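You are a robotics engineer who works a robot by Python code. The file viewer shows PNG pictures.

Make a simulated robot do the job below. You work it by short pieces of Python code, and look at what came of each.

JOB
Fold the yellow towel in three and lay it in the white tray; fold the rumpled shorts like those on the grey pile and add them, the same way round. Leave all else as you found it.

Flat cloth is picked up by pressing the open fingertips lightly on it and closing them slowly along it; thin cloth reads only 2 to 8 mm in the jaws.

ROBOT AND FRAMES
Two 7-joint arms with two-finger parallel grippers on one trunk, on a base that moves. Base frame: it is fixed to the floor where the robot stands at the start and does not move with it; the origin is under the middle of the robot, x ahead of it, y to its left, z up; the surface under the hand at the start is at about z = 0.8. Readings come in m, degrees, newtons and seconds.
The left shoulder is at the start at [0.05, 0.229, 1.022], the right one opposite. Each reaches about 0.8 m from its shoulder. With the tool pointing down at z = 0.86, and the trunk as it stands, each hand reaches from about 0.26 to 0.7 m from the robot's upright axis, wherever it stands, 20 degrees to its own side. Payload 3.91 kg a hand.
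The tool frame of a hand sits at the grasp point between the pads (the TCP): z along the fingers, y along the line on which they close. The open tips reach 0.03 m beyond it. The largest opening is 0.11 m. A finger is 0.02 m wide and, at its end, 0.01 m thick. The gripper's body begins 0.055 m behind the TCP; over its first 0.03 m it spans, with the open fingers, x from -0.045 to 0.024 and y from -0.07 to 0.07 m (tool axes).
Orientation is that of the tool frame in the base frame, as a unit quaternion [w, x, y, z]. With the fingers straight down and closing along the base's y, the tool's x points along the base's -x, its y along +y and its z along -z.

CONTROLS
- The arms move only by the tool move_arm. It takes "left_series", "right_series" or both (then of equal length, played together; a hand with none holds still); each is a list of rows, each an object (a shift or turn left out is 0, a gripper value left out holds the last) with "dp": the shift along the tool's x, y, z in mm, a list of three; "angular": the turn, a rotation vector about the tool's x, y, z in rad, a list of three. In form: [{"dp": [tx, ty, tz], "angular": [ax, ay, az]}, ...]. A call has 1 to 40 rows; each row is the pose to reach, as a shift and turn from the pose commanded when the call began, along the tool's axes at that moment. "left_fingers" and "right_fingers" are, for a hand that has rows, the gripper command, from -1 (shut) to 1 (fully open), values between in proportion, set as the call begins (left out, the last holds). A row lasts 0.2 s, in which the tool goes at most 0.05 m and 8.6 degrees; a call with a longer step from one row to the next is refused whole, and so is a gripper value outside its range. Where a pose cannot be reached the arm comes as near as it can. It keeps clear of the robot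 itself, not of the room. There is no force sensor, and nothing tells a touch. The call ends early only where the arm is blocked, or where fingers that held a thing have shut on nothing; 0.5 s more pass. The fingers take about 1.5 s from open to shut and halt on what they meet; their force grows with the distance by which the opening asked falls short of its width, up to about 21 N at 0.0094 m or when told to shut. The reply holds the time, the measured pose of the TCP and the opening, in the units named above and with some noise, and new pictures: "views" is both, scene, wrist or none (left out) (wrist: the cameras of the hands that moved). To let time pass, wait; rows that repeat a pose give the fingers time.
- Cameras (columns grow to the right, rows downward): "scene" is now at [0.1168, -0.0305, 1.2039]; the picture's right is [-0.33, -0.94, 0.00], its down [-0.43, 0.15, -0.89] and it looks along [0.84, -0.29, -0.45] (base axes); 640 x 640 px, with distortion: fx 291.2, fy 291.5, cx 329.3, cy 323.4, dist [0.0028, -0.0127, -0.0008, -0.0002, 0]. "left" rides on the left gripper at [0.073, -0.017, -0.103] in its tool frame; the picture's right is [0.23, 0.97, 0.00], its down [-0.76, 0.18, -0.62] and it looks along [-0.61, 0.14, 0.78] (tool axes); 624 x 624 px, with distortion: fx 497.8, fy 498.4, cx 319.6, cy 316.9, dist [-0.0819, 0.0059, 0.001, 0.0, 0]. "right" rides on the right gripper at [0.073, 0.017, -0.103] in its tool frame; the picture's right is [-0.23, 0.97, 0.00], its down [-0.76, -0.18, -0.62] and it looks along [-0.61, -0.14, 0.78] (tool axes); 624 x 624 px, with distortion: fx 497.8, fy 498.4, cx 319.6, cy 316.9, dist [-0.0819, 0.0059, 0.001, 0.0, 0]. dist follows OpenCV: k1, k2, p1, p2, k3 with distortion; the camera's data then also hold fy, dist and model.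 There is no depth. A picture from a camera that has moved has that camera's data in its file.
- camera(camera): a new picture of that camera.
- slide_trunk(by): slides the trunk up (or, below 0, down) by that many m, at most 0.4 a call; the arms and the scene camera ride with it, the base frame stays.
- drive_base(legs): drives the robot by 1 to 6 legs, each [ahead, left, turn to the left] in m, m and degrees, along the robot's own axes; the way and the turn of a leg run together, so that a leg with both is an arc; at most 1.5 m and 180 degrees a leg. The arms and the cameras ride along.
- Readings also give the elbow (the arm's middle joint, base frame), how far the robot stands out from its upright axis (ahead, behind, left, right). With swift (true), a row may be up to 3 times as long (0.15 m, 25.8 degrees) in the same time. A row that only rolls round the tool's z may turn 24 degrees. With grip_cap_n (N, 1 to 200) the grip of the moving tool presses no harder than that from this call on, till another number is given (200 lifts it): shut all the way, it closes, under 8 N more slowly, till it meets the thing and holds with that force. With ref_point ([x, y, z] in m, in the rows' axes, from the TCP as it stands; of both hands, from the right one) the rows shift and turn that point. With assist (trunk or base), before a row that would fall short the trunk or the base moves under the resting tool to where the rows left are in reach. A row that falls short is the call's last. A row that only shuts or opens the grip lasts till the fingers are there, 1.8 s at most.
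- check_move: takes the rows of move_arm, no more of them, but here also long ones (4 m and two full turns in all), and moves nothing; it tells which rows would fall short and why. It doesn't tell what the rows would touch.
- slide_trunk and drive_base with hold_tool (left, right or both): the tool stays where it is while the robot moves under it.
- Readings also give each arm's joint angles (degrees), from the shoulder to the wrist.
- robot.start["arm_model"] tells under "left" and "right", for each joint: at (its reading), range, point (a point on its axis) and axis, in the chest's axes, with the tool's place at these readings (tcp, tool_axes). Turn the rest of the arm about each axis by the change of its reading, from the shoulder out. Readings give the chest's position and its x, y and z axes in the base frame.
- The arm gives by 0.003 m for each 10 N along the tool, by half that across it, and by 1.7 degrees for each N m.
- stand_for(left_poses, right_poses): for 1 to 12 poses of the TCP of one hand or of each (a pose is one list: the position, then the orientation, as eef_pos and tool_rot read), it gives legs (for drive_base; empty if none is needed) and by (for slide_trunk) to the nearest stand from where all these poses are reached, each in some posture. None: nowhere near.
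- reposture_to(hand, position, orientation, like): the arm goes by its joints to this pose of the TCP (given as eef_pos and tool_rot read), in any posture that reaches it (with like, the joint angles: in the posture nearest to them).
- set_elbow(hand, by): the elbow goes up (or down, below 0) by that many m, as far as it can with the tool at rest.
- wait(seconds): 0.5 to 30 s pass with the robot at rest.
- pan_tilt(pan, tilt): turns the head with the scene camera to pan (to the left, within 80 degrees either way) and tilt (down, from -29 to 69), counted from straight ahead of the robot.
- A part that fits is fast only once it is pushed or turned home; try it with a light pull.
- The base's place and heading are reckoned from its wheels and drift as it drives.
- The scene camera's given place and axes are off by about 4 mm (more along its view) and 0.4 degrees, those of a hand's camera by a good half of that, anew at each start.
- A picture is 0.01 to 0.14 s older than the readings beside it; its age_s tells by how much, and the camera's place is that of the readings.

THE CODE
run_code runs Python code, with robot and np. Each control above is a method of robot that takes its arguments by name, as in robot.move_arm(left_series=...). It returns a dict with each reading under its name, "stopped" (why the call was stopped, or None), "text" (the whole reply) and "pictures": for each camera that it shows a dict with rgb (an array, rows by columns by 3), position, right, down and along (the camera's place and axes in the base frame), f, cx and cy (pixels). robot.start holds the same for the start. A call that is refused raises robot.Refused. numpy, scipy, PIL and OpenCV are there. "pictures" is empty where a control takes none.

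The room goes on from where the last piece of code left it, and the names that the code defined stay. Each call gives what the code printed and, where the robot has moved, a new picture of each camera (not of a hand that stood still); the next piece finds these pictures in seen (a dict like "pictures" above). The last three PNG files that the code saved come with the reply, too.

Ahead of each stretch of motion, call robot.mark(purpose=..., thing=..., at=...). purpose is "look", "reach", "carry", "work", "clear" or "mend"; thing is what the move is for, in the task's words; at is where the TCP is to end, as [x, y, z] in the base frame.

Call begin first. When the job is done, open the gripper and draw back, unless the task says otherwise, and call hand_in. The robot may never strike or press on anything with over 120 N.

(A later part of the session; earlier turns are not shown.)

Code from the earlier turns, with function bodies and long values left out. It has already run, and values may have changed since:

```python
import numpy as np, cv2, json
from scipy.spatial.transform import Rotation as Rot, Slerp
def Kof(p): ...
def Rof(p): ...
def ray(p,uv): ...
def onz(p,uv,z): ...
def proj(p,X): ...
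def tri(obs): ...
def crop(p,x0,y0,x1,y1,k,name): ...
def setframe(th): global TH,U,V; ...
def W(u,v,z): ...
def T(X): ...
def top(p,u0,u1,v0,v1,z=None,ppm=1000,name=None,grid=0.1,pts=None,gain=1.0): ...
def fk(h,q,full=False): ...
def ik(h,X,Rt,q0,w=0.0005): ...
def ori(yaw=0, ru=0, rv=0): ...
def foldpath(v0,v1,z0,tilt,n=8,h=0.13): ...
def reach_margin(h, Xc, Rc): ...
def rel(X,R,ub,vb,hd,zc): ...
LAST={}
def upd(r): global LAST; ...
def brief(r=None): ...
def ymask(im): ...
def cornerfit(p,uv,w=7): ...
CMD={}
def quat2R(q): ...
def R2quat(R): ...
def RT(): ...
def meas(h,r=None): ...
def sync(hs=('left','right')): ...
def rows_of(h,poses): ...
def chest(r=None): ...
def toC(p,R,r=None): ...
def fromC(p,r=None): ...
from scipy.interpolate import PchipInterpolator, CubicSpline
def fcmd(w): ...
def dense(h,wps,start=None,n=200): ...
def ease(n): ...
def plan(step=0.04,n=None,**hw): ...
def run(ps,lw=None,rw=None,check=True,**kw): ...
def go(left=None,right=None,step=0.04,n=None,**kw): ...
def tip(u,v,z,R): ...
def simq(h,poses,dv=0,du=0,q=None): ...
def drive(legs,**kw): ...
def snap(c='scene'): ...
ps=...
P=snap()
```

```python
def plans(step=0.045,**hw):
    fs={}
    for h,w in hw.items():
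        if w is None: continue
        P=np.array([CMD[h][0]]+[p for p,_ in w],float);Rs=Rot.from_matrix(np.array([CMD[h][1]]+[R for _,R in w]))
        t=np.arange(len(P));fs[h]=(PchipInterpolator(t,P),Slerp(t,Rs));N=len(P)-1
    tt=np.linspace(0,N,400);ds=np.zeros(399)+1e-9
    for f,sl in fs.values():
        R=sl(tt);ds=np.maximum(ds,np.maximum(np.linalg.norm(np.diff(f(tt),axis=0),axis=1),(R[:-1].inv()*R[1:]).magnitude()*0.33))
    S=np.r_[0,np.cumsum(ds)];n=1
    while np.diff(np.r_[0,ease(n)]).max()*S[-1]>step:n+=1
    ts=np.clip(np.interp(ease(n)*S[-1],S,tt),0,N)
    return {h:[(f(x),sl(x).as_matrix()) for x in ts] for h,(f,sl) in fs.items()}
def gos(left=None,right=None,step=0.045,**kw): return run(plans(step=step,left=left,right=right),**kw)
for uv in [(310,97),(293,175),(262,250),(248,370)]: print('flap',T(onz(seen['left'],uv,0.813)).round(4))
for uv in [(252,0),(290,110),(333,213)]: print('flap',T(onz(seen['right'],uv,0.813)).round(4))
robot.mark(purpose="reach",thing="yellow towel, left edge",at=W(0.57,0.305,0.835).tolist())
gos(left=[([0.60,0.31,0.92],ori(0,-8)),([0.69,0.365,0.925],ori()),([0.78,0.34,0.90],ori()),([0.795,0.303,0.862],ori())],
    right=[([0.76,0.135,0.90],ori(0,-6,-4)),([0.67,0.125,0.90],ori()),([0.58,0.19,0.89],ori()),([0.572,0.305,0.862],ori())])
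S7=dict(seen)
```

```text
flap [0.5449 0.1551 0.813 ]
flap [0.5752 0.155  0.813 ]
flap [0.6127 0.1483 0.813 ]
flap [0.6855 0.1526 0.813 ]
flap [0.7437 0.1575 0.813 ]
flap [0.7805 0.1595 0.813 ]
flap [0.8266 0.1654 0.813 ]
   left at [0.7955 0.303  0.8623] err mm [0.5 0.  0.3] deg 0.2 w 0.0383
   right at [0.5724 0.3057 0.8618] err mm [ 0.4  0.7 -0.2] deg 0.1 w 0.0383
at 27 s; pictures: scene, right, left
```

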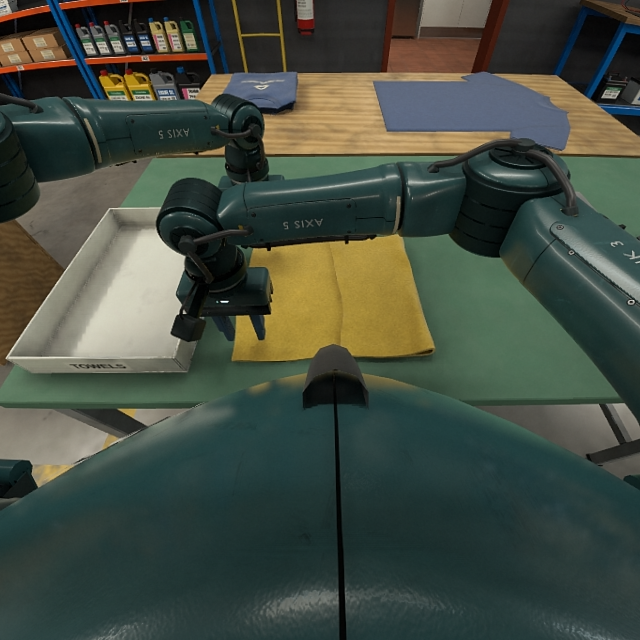

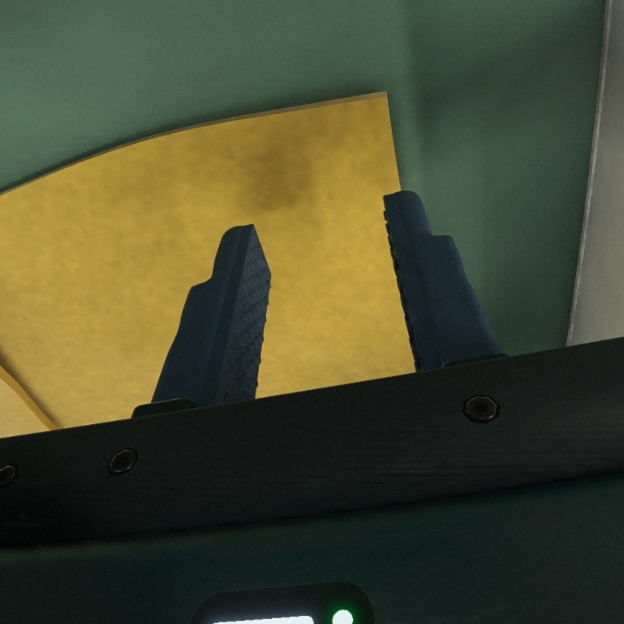

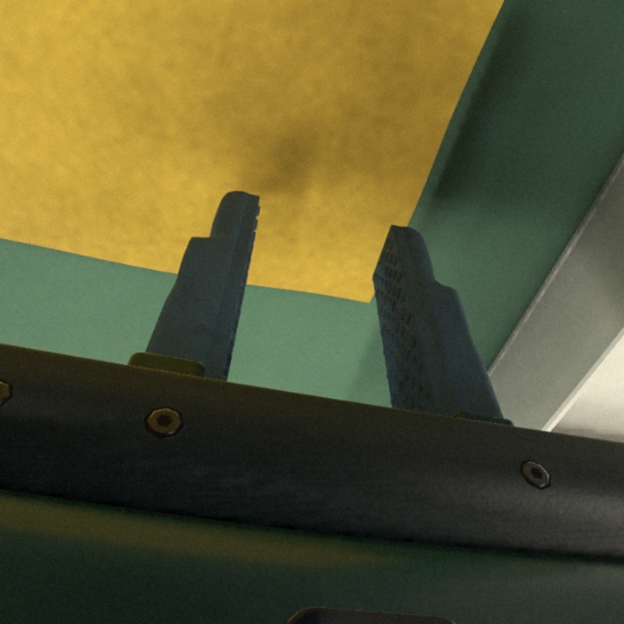

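```python
eR=[T(onz(S7['right'],uv,0.809)) for uv in [(386,92),(394,145),(401,190)]]
eL=[T(onz(S7['left'],uv,0.809)) for uv in [(503,0),(452,120),(410,222),(370,302)]]
print(np.round(eR,4),np.round(eL,4))
vR=eR[2][1]-0.025; vL=eL[2][1]-0.025
print(vR,vL)
assert abs(vR-0.305)<0.012 and abs(vL-0.303)<0.012
go(left=[([0.797,vL,0.8335],ori())],right=[([0.572,vR,0.8335],ori())],n=3)
```

```text
[[0.7791 0.1933 0.809 ]
 [0.7991 0.1935 0.809 ]
 [0.8188 0.1938 0.809 ]] [[0.4996 0.2066 0.809 ]
 [0.538  0.2049 0.809 ]
 [0.5789 0.2038 0.809 ]
 [0.6208 0.1999 0.809 ]]
0.16878998549013008 0.17878505868529046
Traceback (most recent call last):
  File "code21", line 7, in <module>
    assert abs(vR-0.305)<0.012 and abs(vL-0.303)<0.012
           ^^^^^^^^^^^^^^^^^^^^^^^^^^^^^^^^^^^^^^^^^^^
AssertionError
at 27 s; pictures: none, as the robot has not moved
```

```python
S7=dict(seen)
eR=[T(onz(S7['right'],uv,0.809)) for uv in [(386,92),(394,145),(401,190)]]
eL=[T(onz(S7['left'],uv,0.809)) for uv in [(503,0),(452,120),(410,222),(370,302)]]
print(np.round(eR,4),np.round(eL,4))
vR=eR[2][1]-0.025; vL=eL[2][1]-0.025
print(vR,vL)
assert abs(vR-0.305)<0.012 and abs(vL-0.303)<0.012
r=go(left=[([0.797,vL,0.8335],ori())],right=[([0.572,vR,0.8335],ori())],n=3)
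```

```text
[[0.5418 0.333  0.809 ]
 [0.5584 0.333  0.809 ]
 [0.5742 0.3332 0.809 ]] [[0.7237 0.3377 0.809 ]
 [0.7583 0.3361 0.809 ]
 [0.7949 0.3351 0.809 ]
 [0.8315 0.3314 0.809 ]]
0.3081591286974964 0.31006292603233043
   left at [0.7979 0.3099 0.8349] err mm [ 0.9 -0.2  1.4] deg 0.1 w 0.0381
   right at [0.5727 0.3082 0.8351] err mm [ 0.7 -0.   1.6] deg 0.2 w 0.0383
at 28 s; pictures: scene, right, left
```

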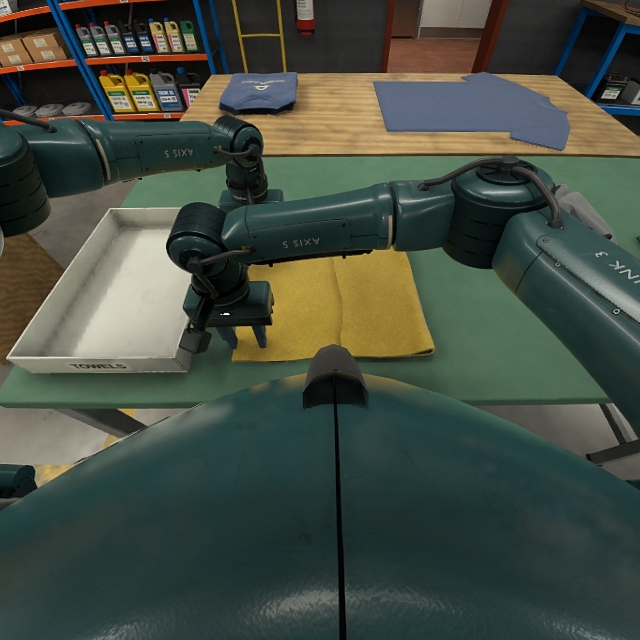

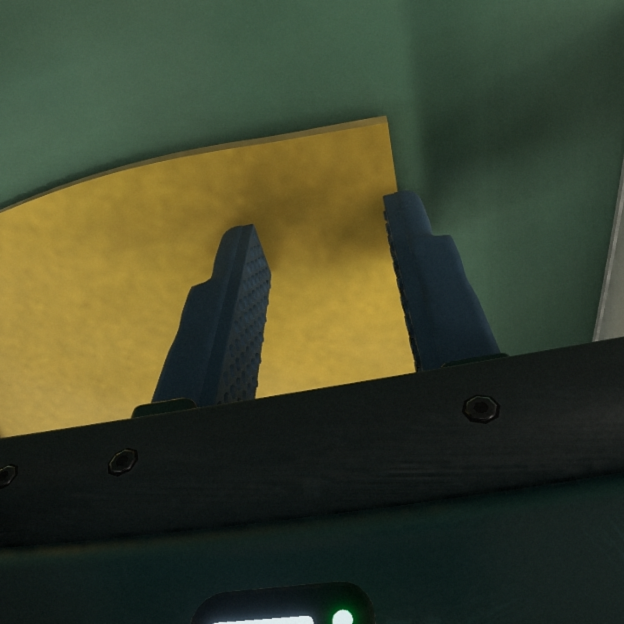

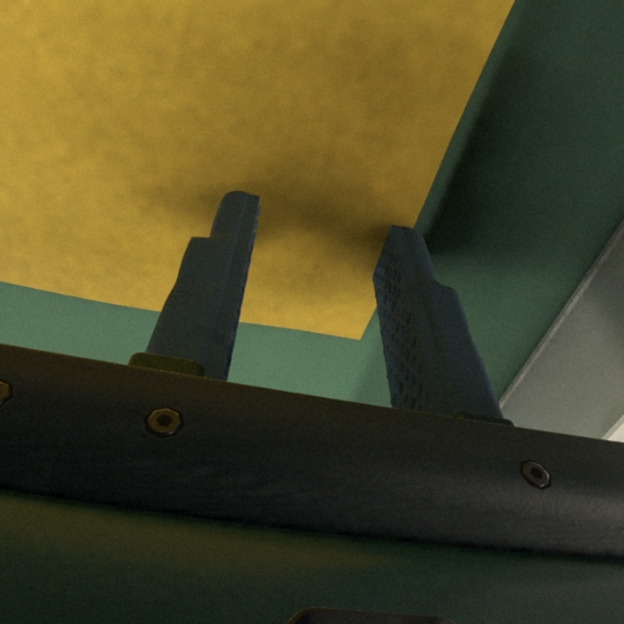

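```python
robot.mark(purpose="work",thing="yellow towel, second fold",at=W(0.57,0.05,0.865).tolist())
run({'left':[CMD['left']],'right':[CMD['right']]},lw=0,rw=0)
if min(LAST['left_width'],LAST['right_width'])>0.002:
    go(right=[tip(0.572,0.299,0.84,ori(0,4)),tip(0.572,0.270,0.888,ori(0,12))],left=[tip(0.797,0.300,0.84,ori(0,4,-1)),tip(0.797,0.272,0.888,ori(0,12,-4))],step=0.03)
P=snap();top(P,0.45,0.95,-0.25,0.45,ppm=1600,name='t0.png',z=0.81)
```

```text
left at [0.7972 0.3098 0.8357] err mm [ 0.2 -0.2  2.2] deg 0.4 w 0.0044
   right at [0.5727 0.308  0.8353] err mm [ 0.7 -0.2  1.8] deg 0.5 w 0.004
   left at [0.7955 0.2664 0.918 ] err mm [0.6 0.6 0.7] deg 0.3 w 0.0044
   right at [0.5722 0.2645 0.9169] err mm [ 0.2  0.8 -0.4] deg 0.3 w 0.0035
at 32 s; pictures: scene, right, left, t0.png
```

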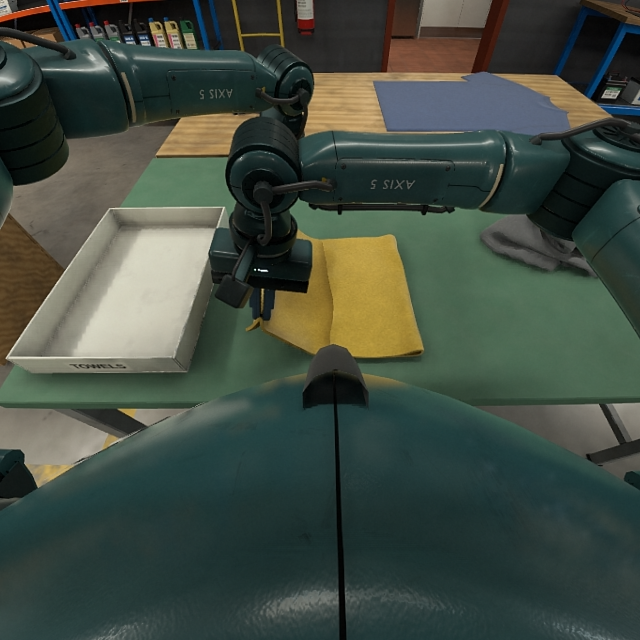

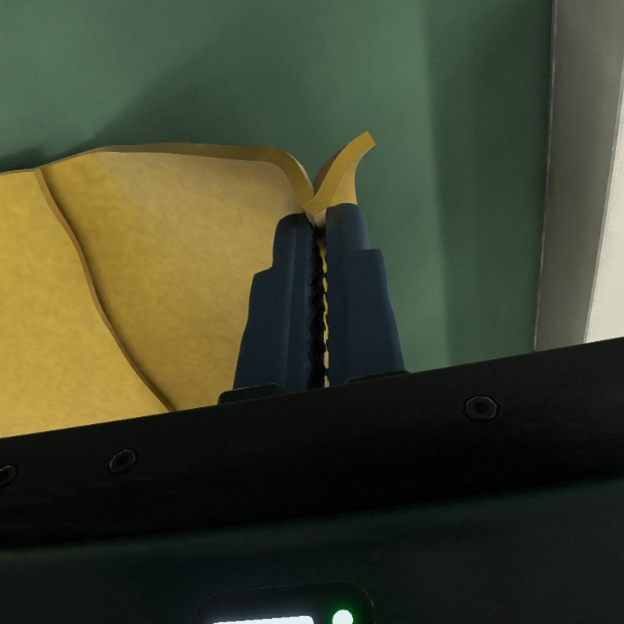

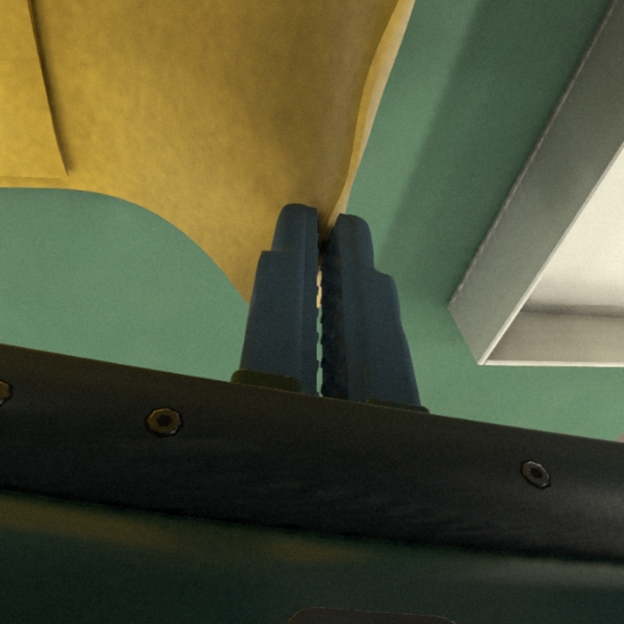

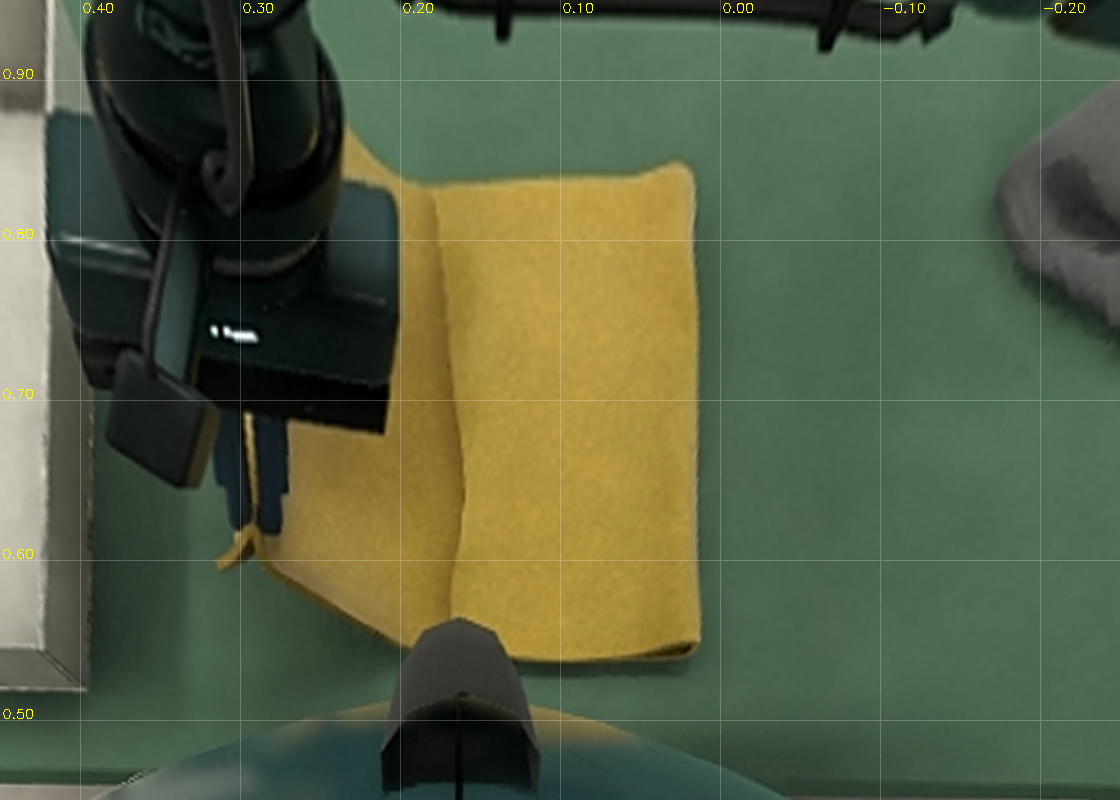

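```python
drive([[0.004,-0.17,0]])
go(right=[tip(0.572,0.080,0.865,ori(0,26)),tip(0.572,0.070,0.840,ori(0,35))],left=[tip(0.797,0.083,0.865,ori(0,26,-8)),tip(0.797,0.073,0.840,ori(0,35,-10))],step=0.035)
P=snap();top(P,0.45,0.95,-0.25,0.45,ppm=1600,name='t0.png',z=0.815)
```

```text
t 34.1 stopped None base [0.209  0.0087] -23.0 chest z 1.0903
  left [0.7953 0.0947 0.9181] w 0.0044 q [102.7, 9.8, -112.2, 60.0, -79.6, 85.7, -131.9]
  right [0.5727 0.0926 0.9169] w 0.0035 q [88.6, 6.5, -86.4, 100.1, -91.5, 81.8, -87.7]
   left at [0.791  0.0556 0.8646] err mm [-0.8 -0.5  0.4] deg 0.4 w 0.0042
   right at [0.5723 0.052  0.8651] err mm [ 0.3 -0.7  0.5] deg 0.5 w 0.0035
at 35 s; pictures: scene, right, left, t0.png
```

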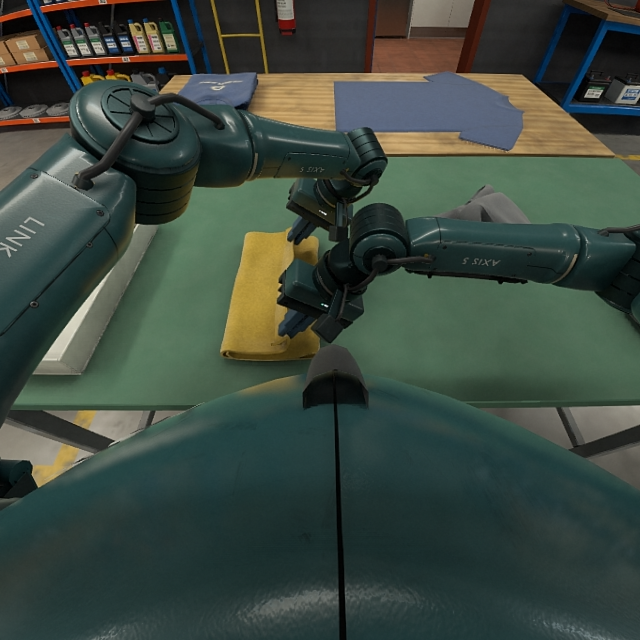

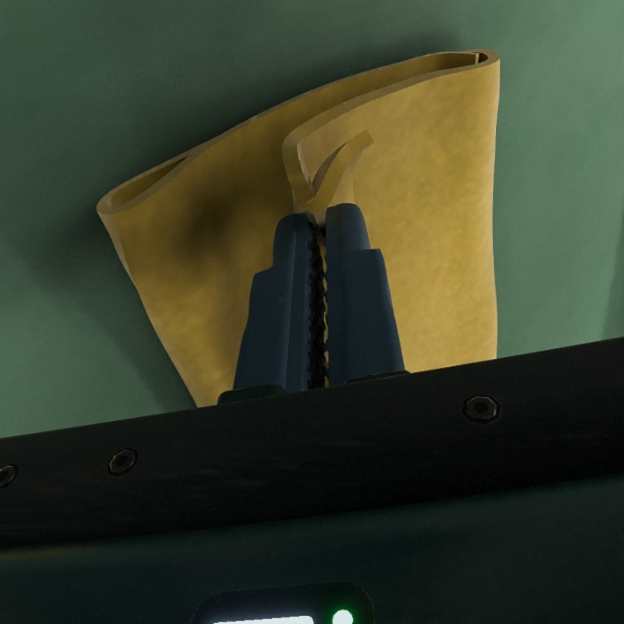

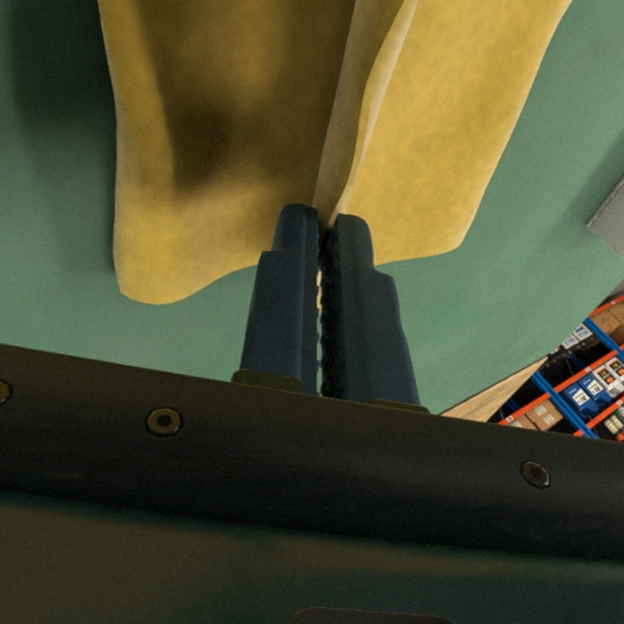

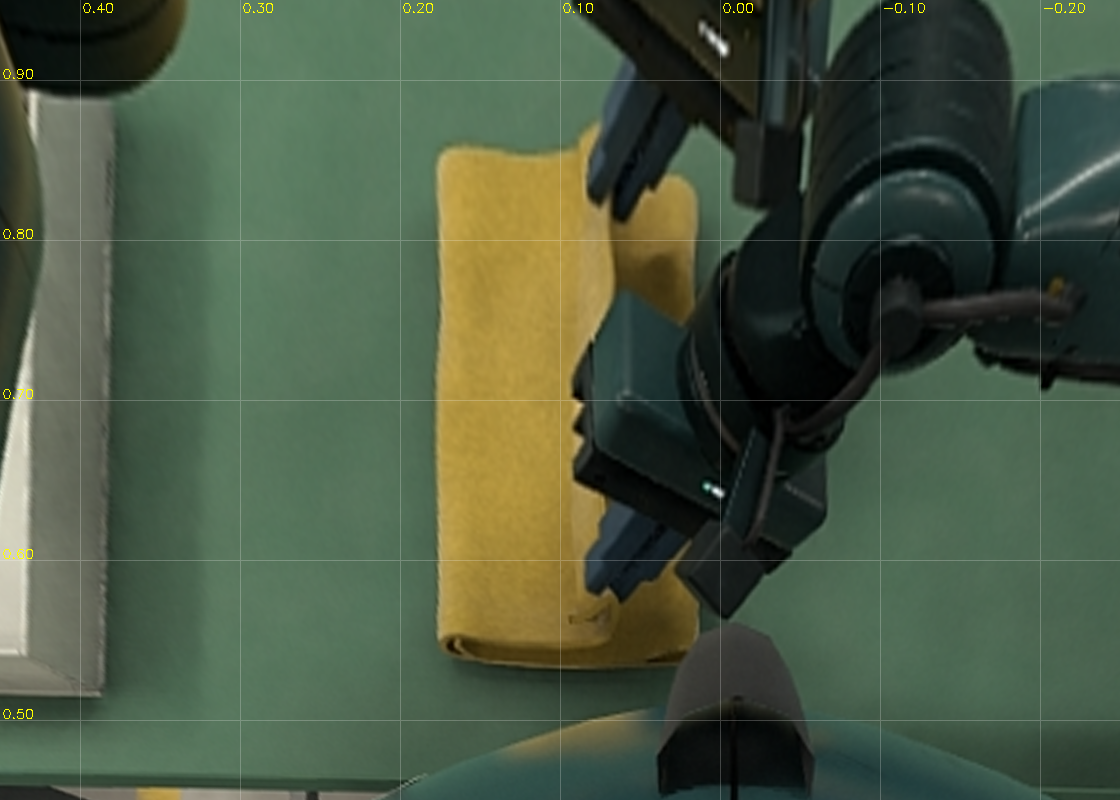

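```python
robot.mark(purpose="clear",thing="yellow towel",at=W(0.57,0.0,0.90).tolist())
seq=[(0.074,0.839,35),(0.072,0.839,35),(0.063,0.840,34),(0.045,0.844,30),(0.024,0.853,22),(0.012,0.872,14)]
ps={'right':[tip(0.572,v,z,ori(0,t)) for v,z,t in seq],'left':[tip(0.797,v+0.003,z,ori(0,t,-10)) for v,z,t in seq]}
run(ps,lw=0.038,rw=0.038)
P=snap();top(P,0.45,0.95,-0.25,0.45,ppm=1600,name='t0.png',z=0.815)
for h,u in(('left',0.80),('right',0.565)):
    for yaw in(90,-90):
        print(h,yaw,simq(h,[tip(u,0.097,0.85,ori(yaw*a)) for a in(0.3,0.6,1)]))
```

```text
right at [0.5723 0.0055 0.9011] err mm [ 0.3  0.7 -0. ] deg 0.3 w 0.0374
   left at [0.7917 0.0078 0.9   ] err mm [-0.1 -0.1 -0.7] deg 0.4 w 0.0381
left 90 ([0, 0, 0], array([  99.,   13., -113.,   58.,  -72.,   78.,  -48.]))
left -90 ([0, 57, 134], array([ 120.,   10., -145.,   96.,  -94.,   35., -170.]))
right 90 ([0, 0, 20], array([  93.,   -2.,  -97.,   96.,  -90.,   83., -170.]))
right -90 ([0, 0, 0], array([ 86.,  -2., -89.,  93., -94.,  91.,   3.]))
at 38 s; pictures: scene, right, left, t0.png
```

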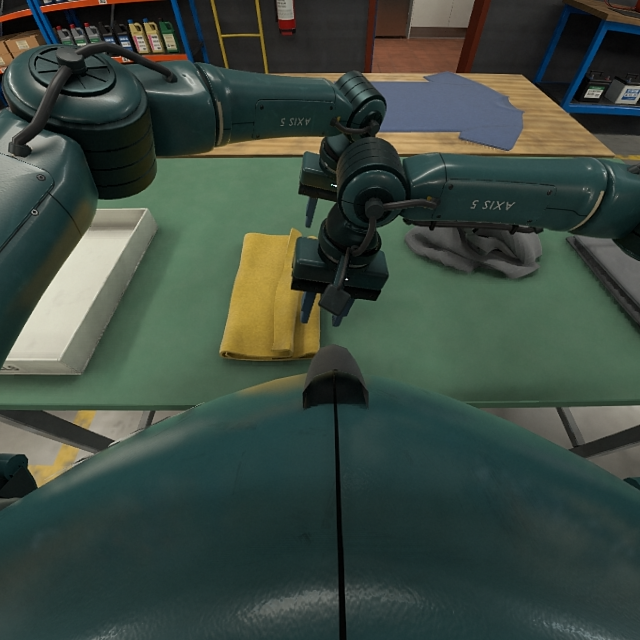

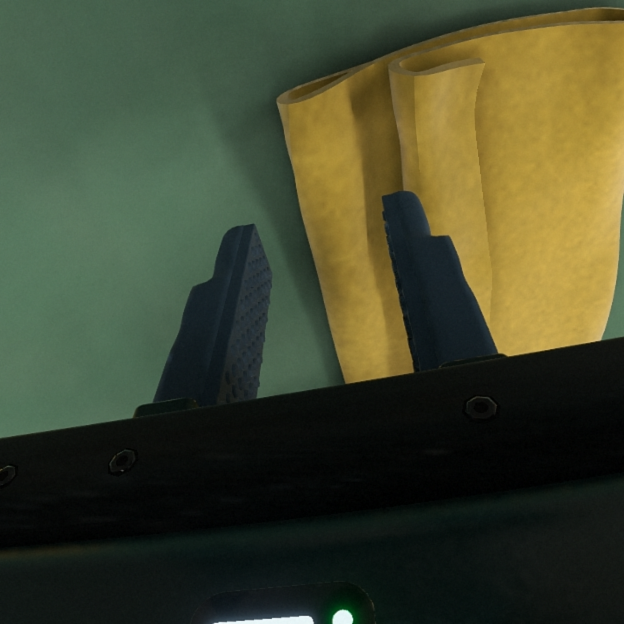

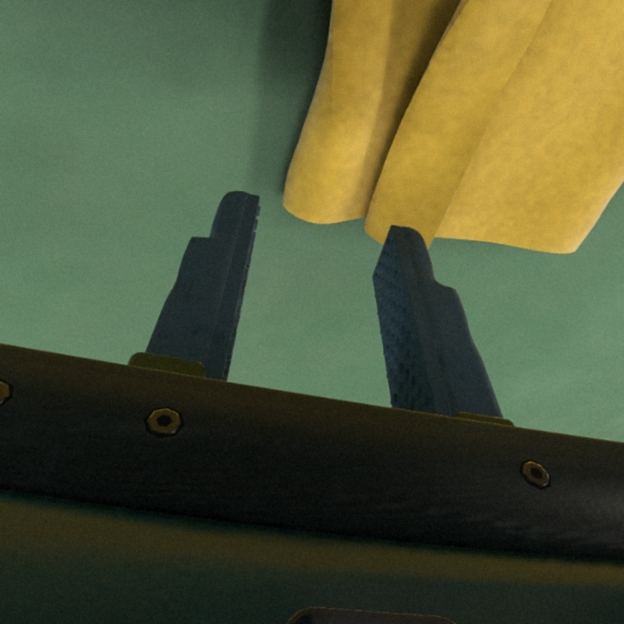

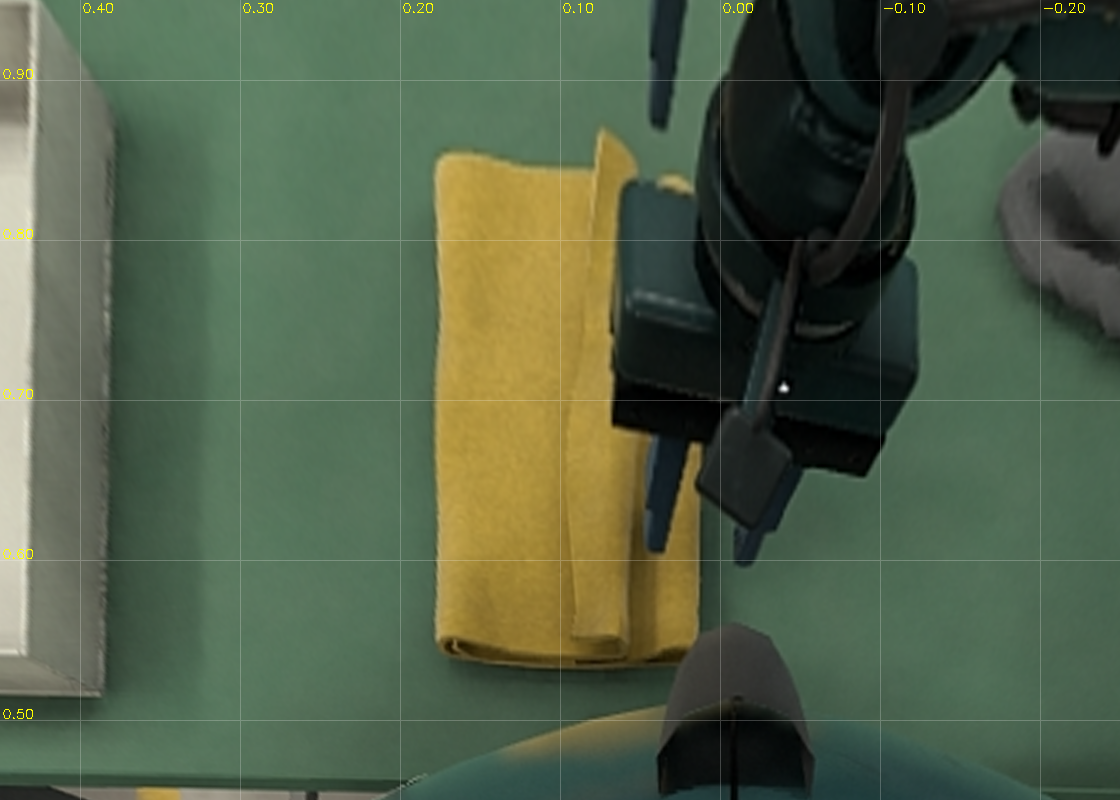

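```python
S8=dict(seen)
crop(S8['scene'],210,215,340,370,8,'c1.png')
crop(S8['right'],260,0,624,220,4,'c2.png')
```

```text
at 38 s; pictures: c1.png, c2.png
```

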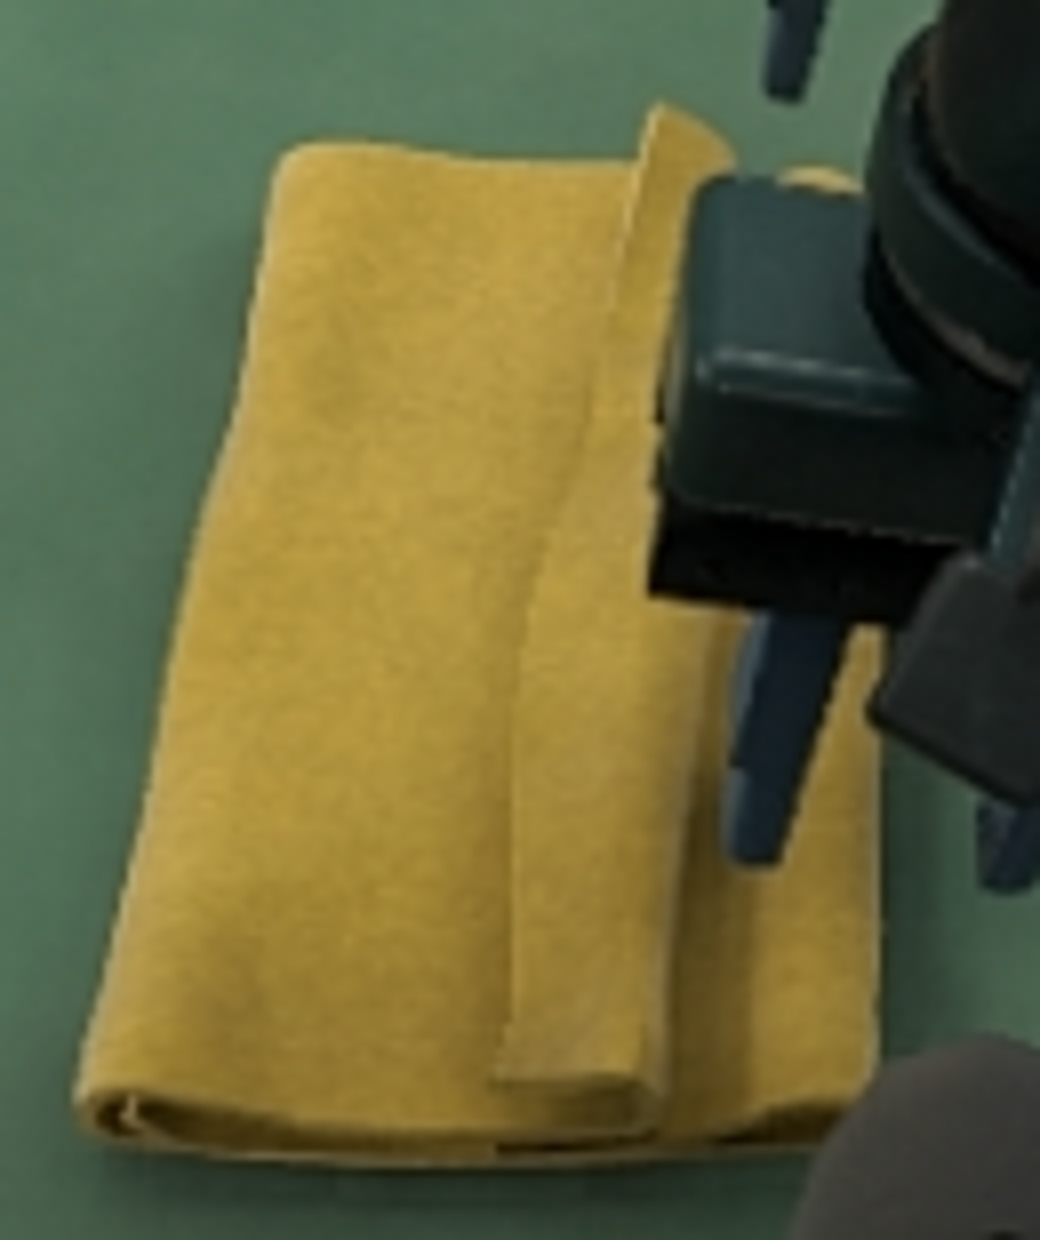

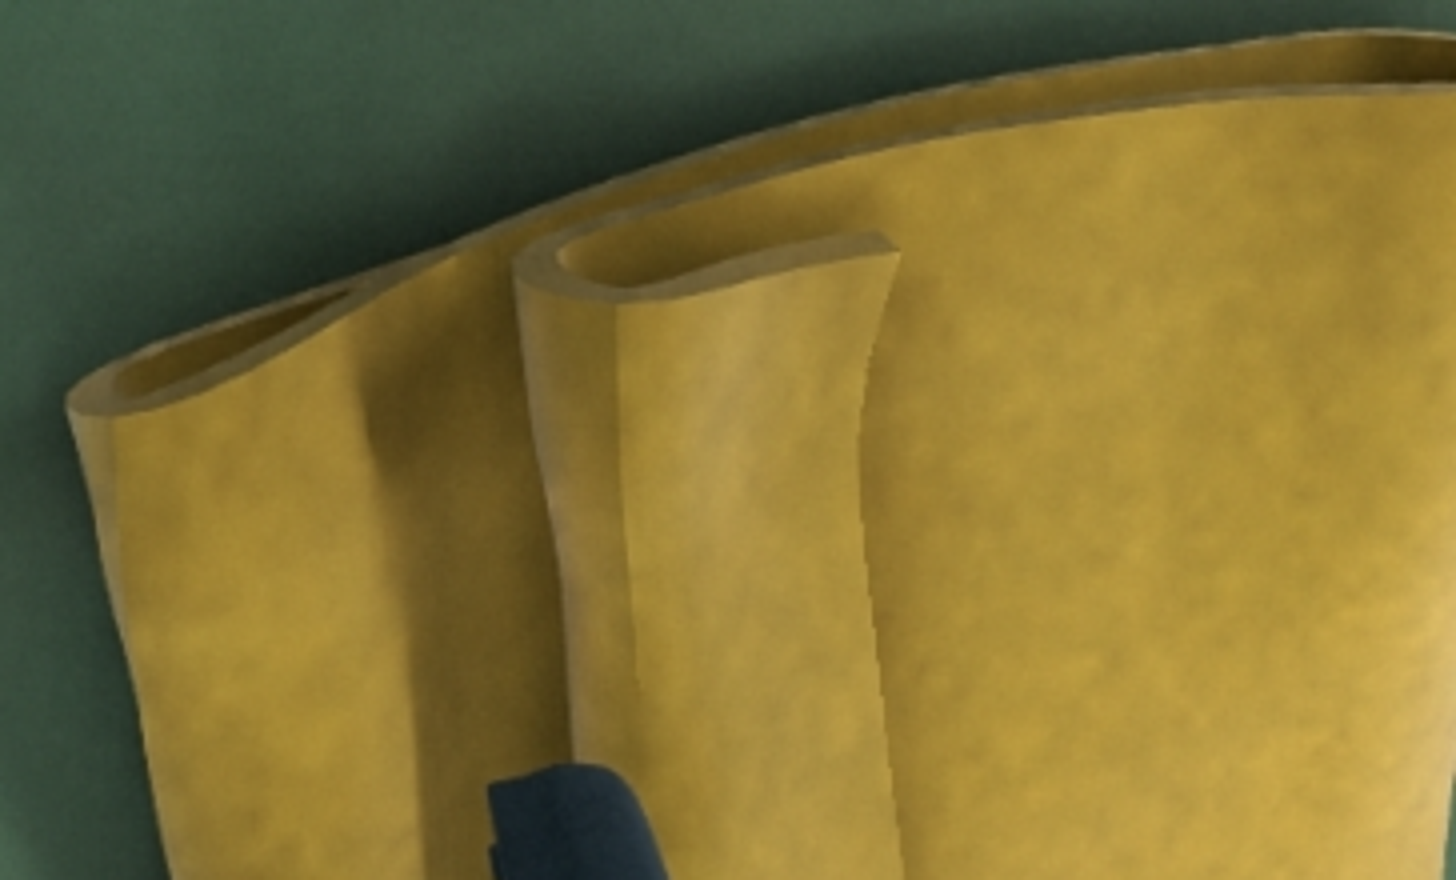

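```python
for o in([(S8['scene'],(271.0,349.5)),(S8['right'],(484,62))],[(S8['scene'],(292,227.5)),(S8['left'],(430,246))]):
    X,res=tri(o);print(T(X).round(4),np.round(res,4))
for uv in [(475,110),(482,200),(490,280),(410,90),(390,70)]: print(T(onz(S8['right'],uv,0.828)).round(4))
for uv in [(430,246),(480,140),(545,15),(366,225)]: print(T(onz(S8['left'],uv,0.83)).round(4))
```

```text
[0.5484 0.0923 0.8258] [0.0023 0.0023]
[0.8129 0.0662 0.8559] [0.001 0.001]
[0.5661 0.0884 0.828 ]
[0.6051 0.0895 0.828 ]
[0.6486 0.0922 0.828 ]
[0.5518 0.0634 0.828 ]
[0.5431 0.0571 0.828 ]
[0.8344 0.0851 0.83  ]
[0.7803 0.0832 0.83  ]
[0.7342 0.0841 0.83  ]
[0.8244 0.0504 0.83  ]
at 38 s; pictures: none, as the robot has not moved
```

```python
robot.mark(purpose="mend",thing="yellow towel, hem turned back",at=W(0.59,0.01,0.885).tolist())
seq=[(0.045,0.872,10),(0.082,0.866,6),(0.112,0.850,2),(0.122,0.830,0),(0.114,0.8205,0),(0.094,0.8195,0),(0.072,0.8195,0),(0.050,0.8205,0),(0.030,0.831,0),(0.012,0.858,0)]
ps={'right':[tip(0.572+min(i+1,3)*0.006,v,z,ori(0,t)) for i,(v,z,t) in enumerate(seq)],'left':[tip(0.797-min(i+1,3)*0.004,v,z,ori(0,t,-10*max(0,1-(i+1)/3))) for i,(v,z,t) in enumerate(seq)]}
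run(ps,lw=0.0,rw=0.0)
P=snap();top(P,0.45,0.95,-0.25,0.45,ppm=1600,name='t0.png',z=0.815)
```

```text
right at [0.5903 0.0125 0.8888] err mm [0.3 0.5 0.8] deg 0.2 w 0.0
   left at [0.7846 0.0125 0.8877] err mm [-0.4  0.5 -0.3] deg 0.2 w 0.0
at 40 s; pictures: scene, right, left, t0.png
```

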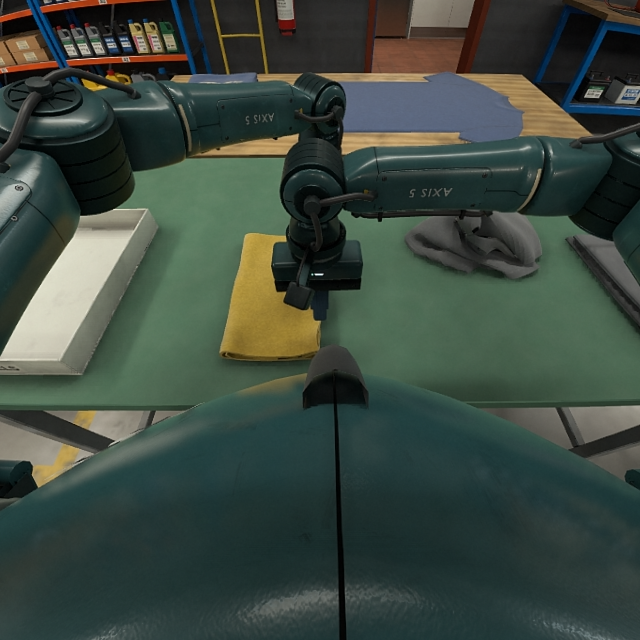

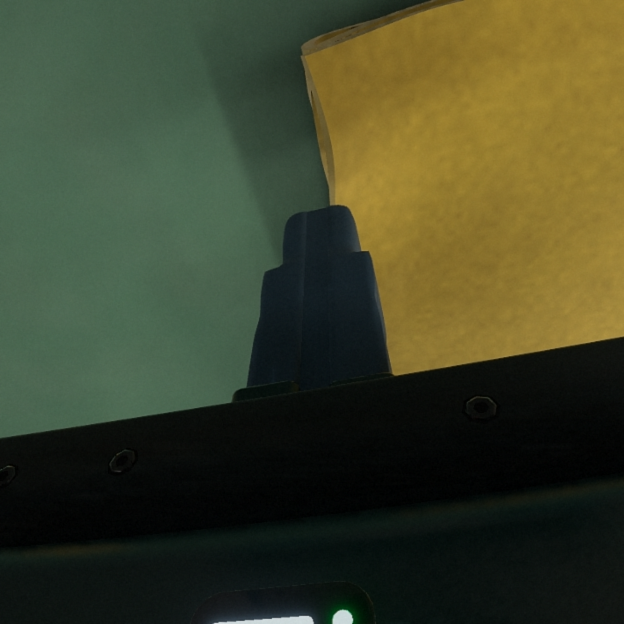

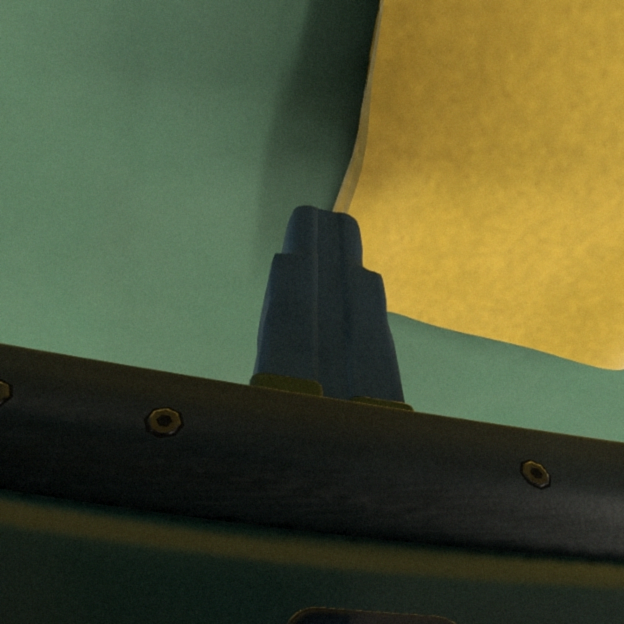

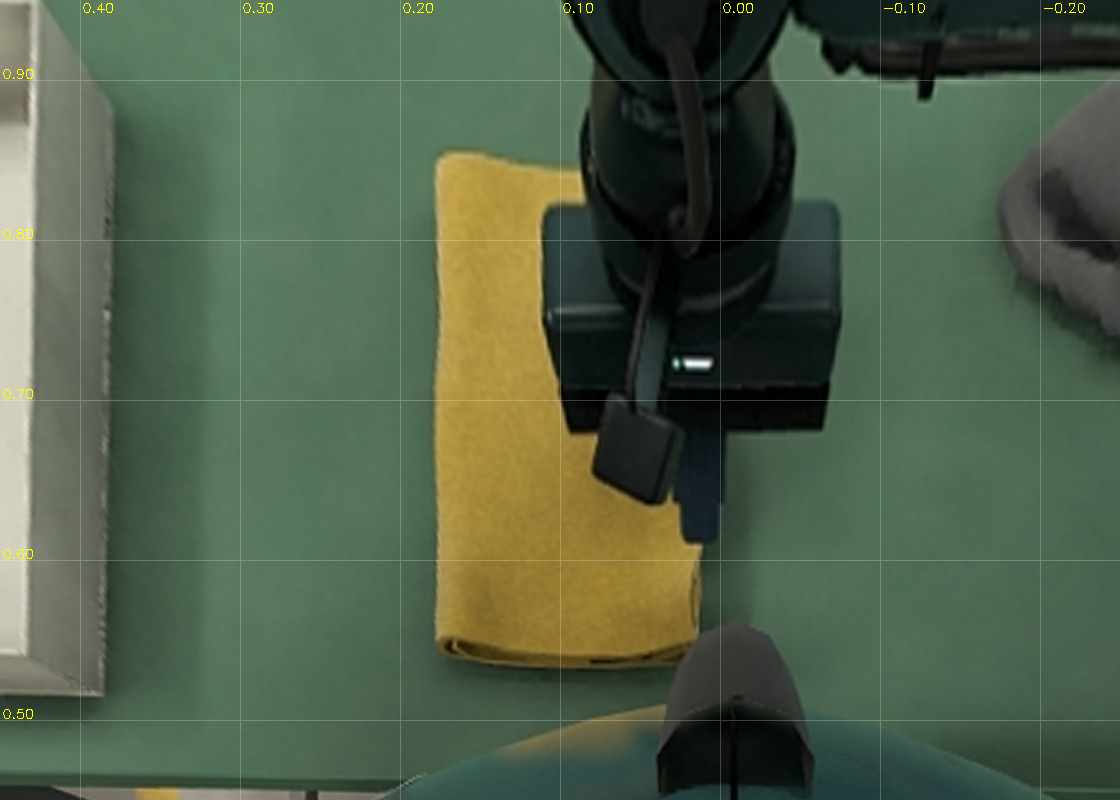

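```python
S9=dict(seen)
print(LAST['stands out'],LAST['left_elbow'],LAST['right_elbow'])
# tray from the picture at the side step
p=S7['scene'];crop(p,0,195,240,385,6,'c1.png')
Rn=ori(-90,0,-8);Rf=ori(90,0,8)
print(simq('left',[tip(0.80,0.07,0.86,ori(45,0,4)),tip(0.81,0.095,0.84,Rf),tip(0.81,0.095,0.808,Rf),tip(0.785,0.095,0.808,Rf),tip(0.78,0.095,0.93,ori(90))]))
print(simq('right',[tip(0.57,0.07,0.86,ori(-45,0,-4)),tip(0.559,0.095,0.84,Rn),tip(0.559,0.095,0.808,Rn),tip(0.585,0.095,0.808,Rn),tip(0.59,0.095,0.93,ori(-90))]))
print(robot.check_move(left_series=rows_of('left',[tip(0.81,0.095,0.84,Rf),tip(0.81,0.095,0.808,Rf)]),right_series=rows_of('right',[tip(0.559,0.095,0.84,Rn),tip(0.559,0.095,0.808,Rn)]))['text'])
for uv in [(303,50),(370,20),(450,0)]: print(T(onz(S9['right'],uv,0.81)).round(4))
for uv in [(392,313),(500,340),(615,369)]: print(T(onz(S9['left'],uv,0.817)).round(4))
```

```text
[0.62, 0.3, 0.3, 0.33] [0.615, -0.0042, 1.118] [0.4129, -0.4721, 1.088]
([0, 0, 0, 0, 0], array([ 106.,   17., -108.,   65.,  -70.,   85.,  -44.]))
([0, 0, 0, 0, 0], array([ 92.,  -2., -81.,  88., -89.,  99.,  -1.]))
every row is in reach
[0.5471 0.0172 0.81  ]
[0.5431 0.0406 0.81  ]
[0.5427 0.0667 0.81  ]
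[0.8363 0.0577 0.817 ]
[0.8398 0.1122 0.817 ]
[0.844 0.179 0.817]
at 40 s; pictures: scene, c1.png
```

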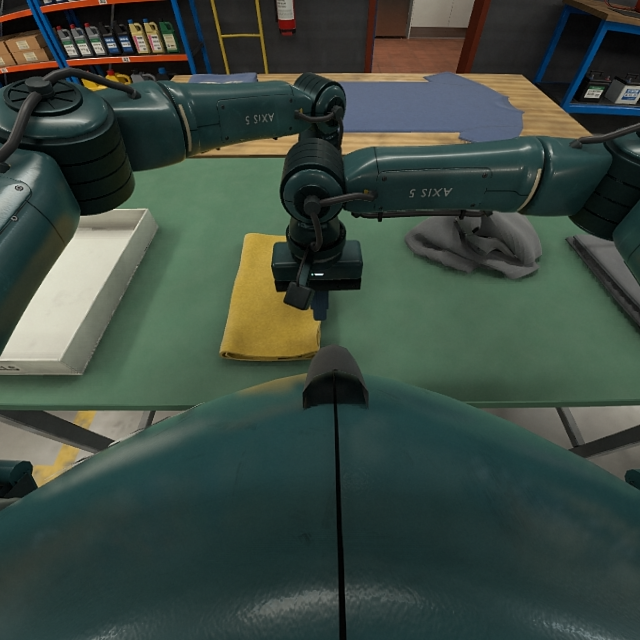

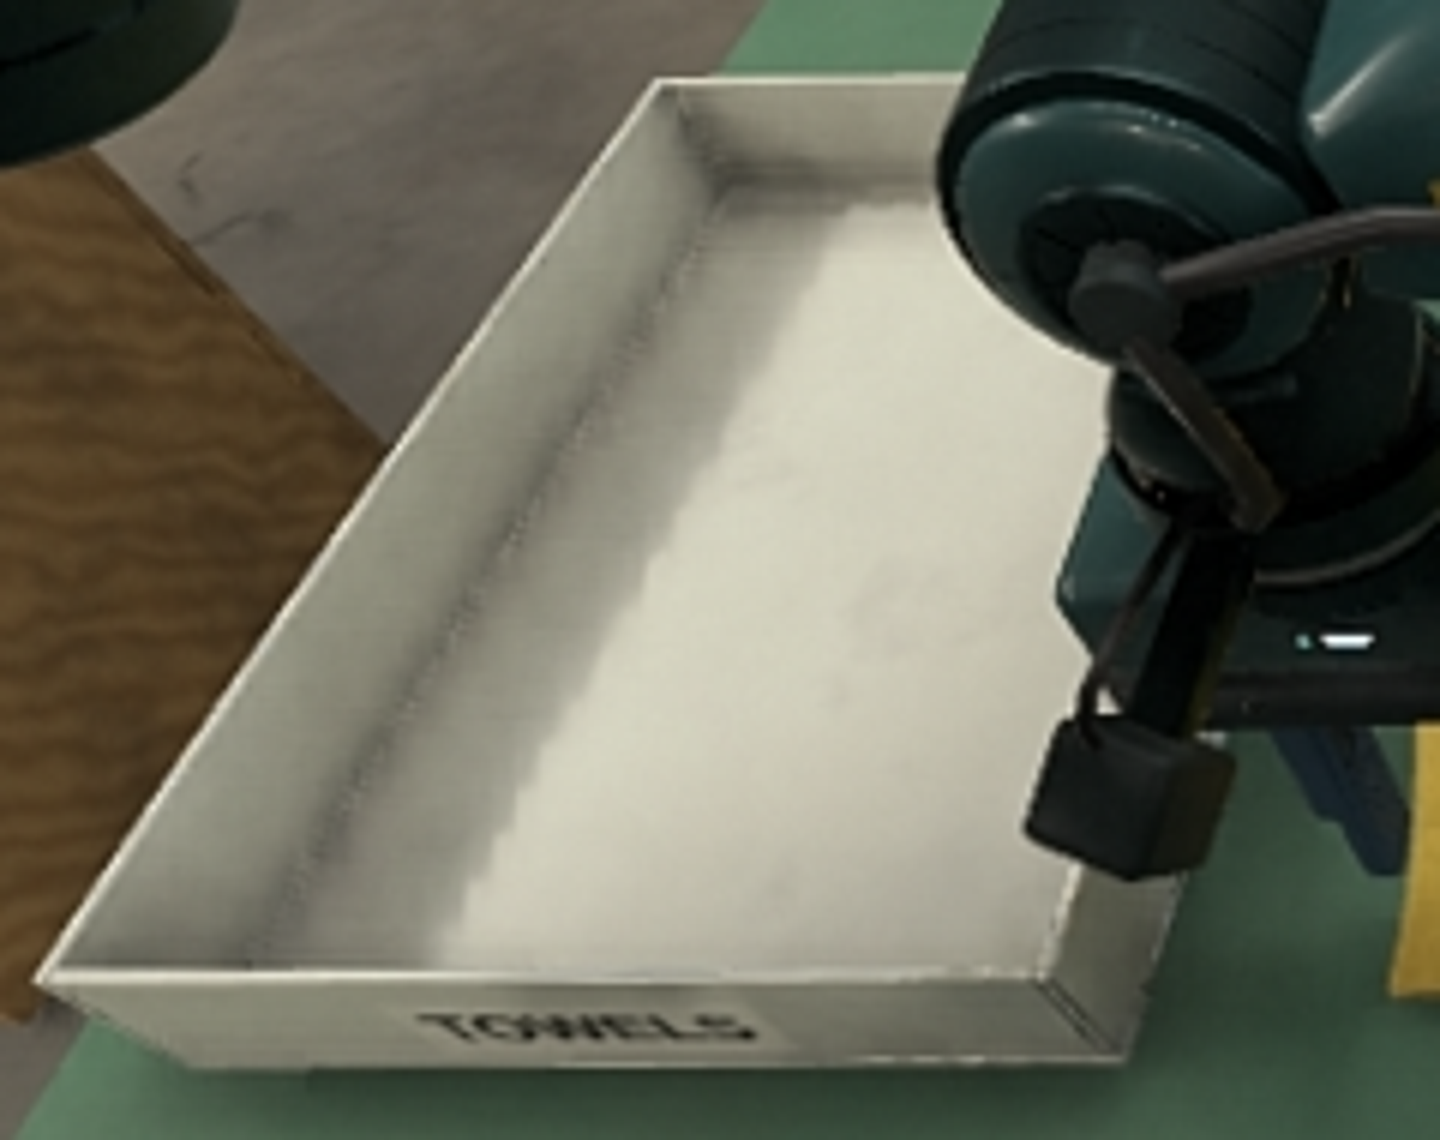

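```python
p=S7['scene']
print(T(onz(p,(188,371.5),0.805)),T(onz(p,(32,373),0.805)),T(onz(p,(120,225),0.808)))
for z in(0.85,0.855,0.86): print(z,T(onz(p,(174,358),z)).round(3),T(onz(p,(6,358),z)).round(3),T(onz(p,(109.5,208),z)).round(3))
robot.mark(purpose="reach",thing="folded yellow towel, both ends",at=W(0.555,0.095,0.84).tolist())
go(left=[tip(0.811,0.097,0.842,Rf)],right=[tip(0.560,0.097,0.842,Rn)],lw=0.062,rw=0.062,step=0.048)
```

```text
[0.52091623 0.39645005 0.805     ] [0.52314556 0.64975445 0.805     ] [0.89866868 0.64869622 0.808     ]
0.85 [0.521 0.399 0.85 ] [0.526 0.655 0.85 ] [0.902 0.649 0.85 ]
0.855 [0.518 0.396 0.855] [0.523 0.648 0.855] [0.895 0.643 0.855]
0.86 [0.516 0.393 0.86 ] [0.52  0.642 0.86 ] [0.887 0.637 0.86 ]
   left at [0.8149 0.0975 0.871 ] err mm [-0.3  0.5 -0.7] deg 0.2 w 0.0618
   right at [0.5564 0.0983 0.8724] err mm [0.6 1.3 0.7] deg 0.3 w 0.0623
at 43 s; pictures: scene, right, left
```

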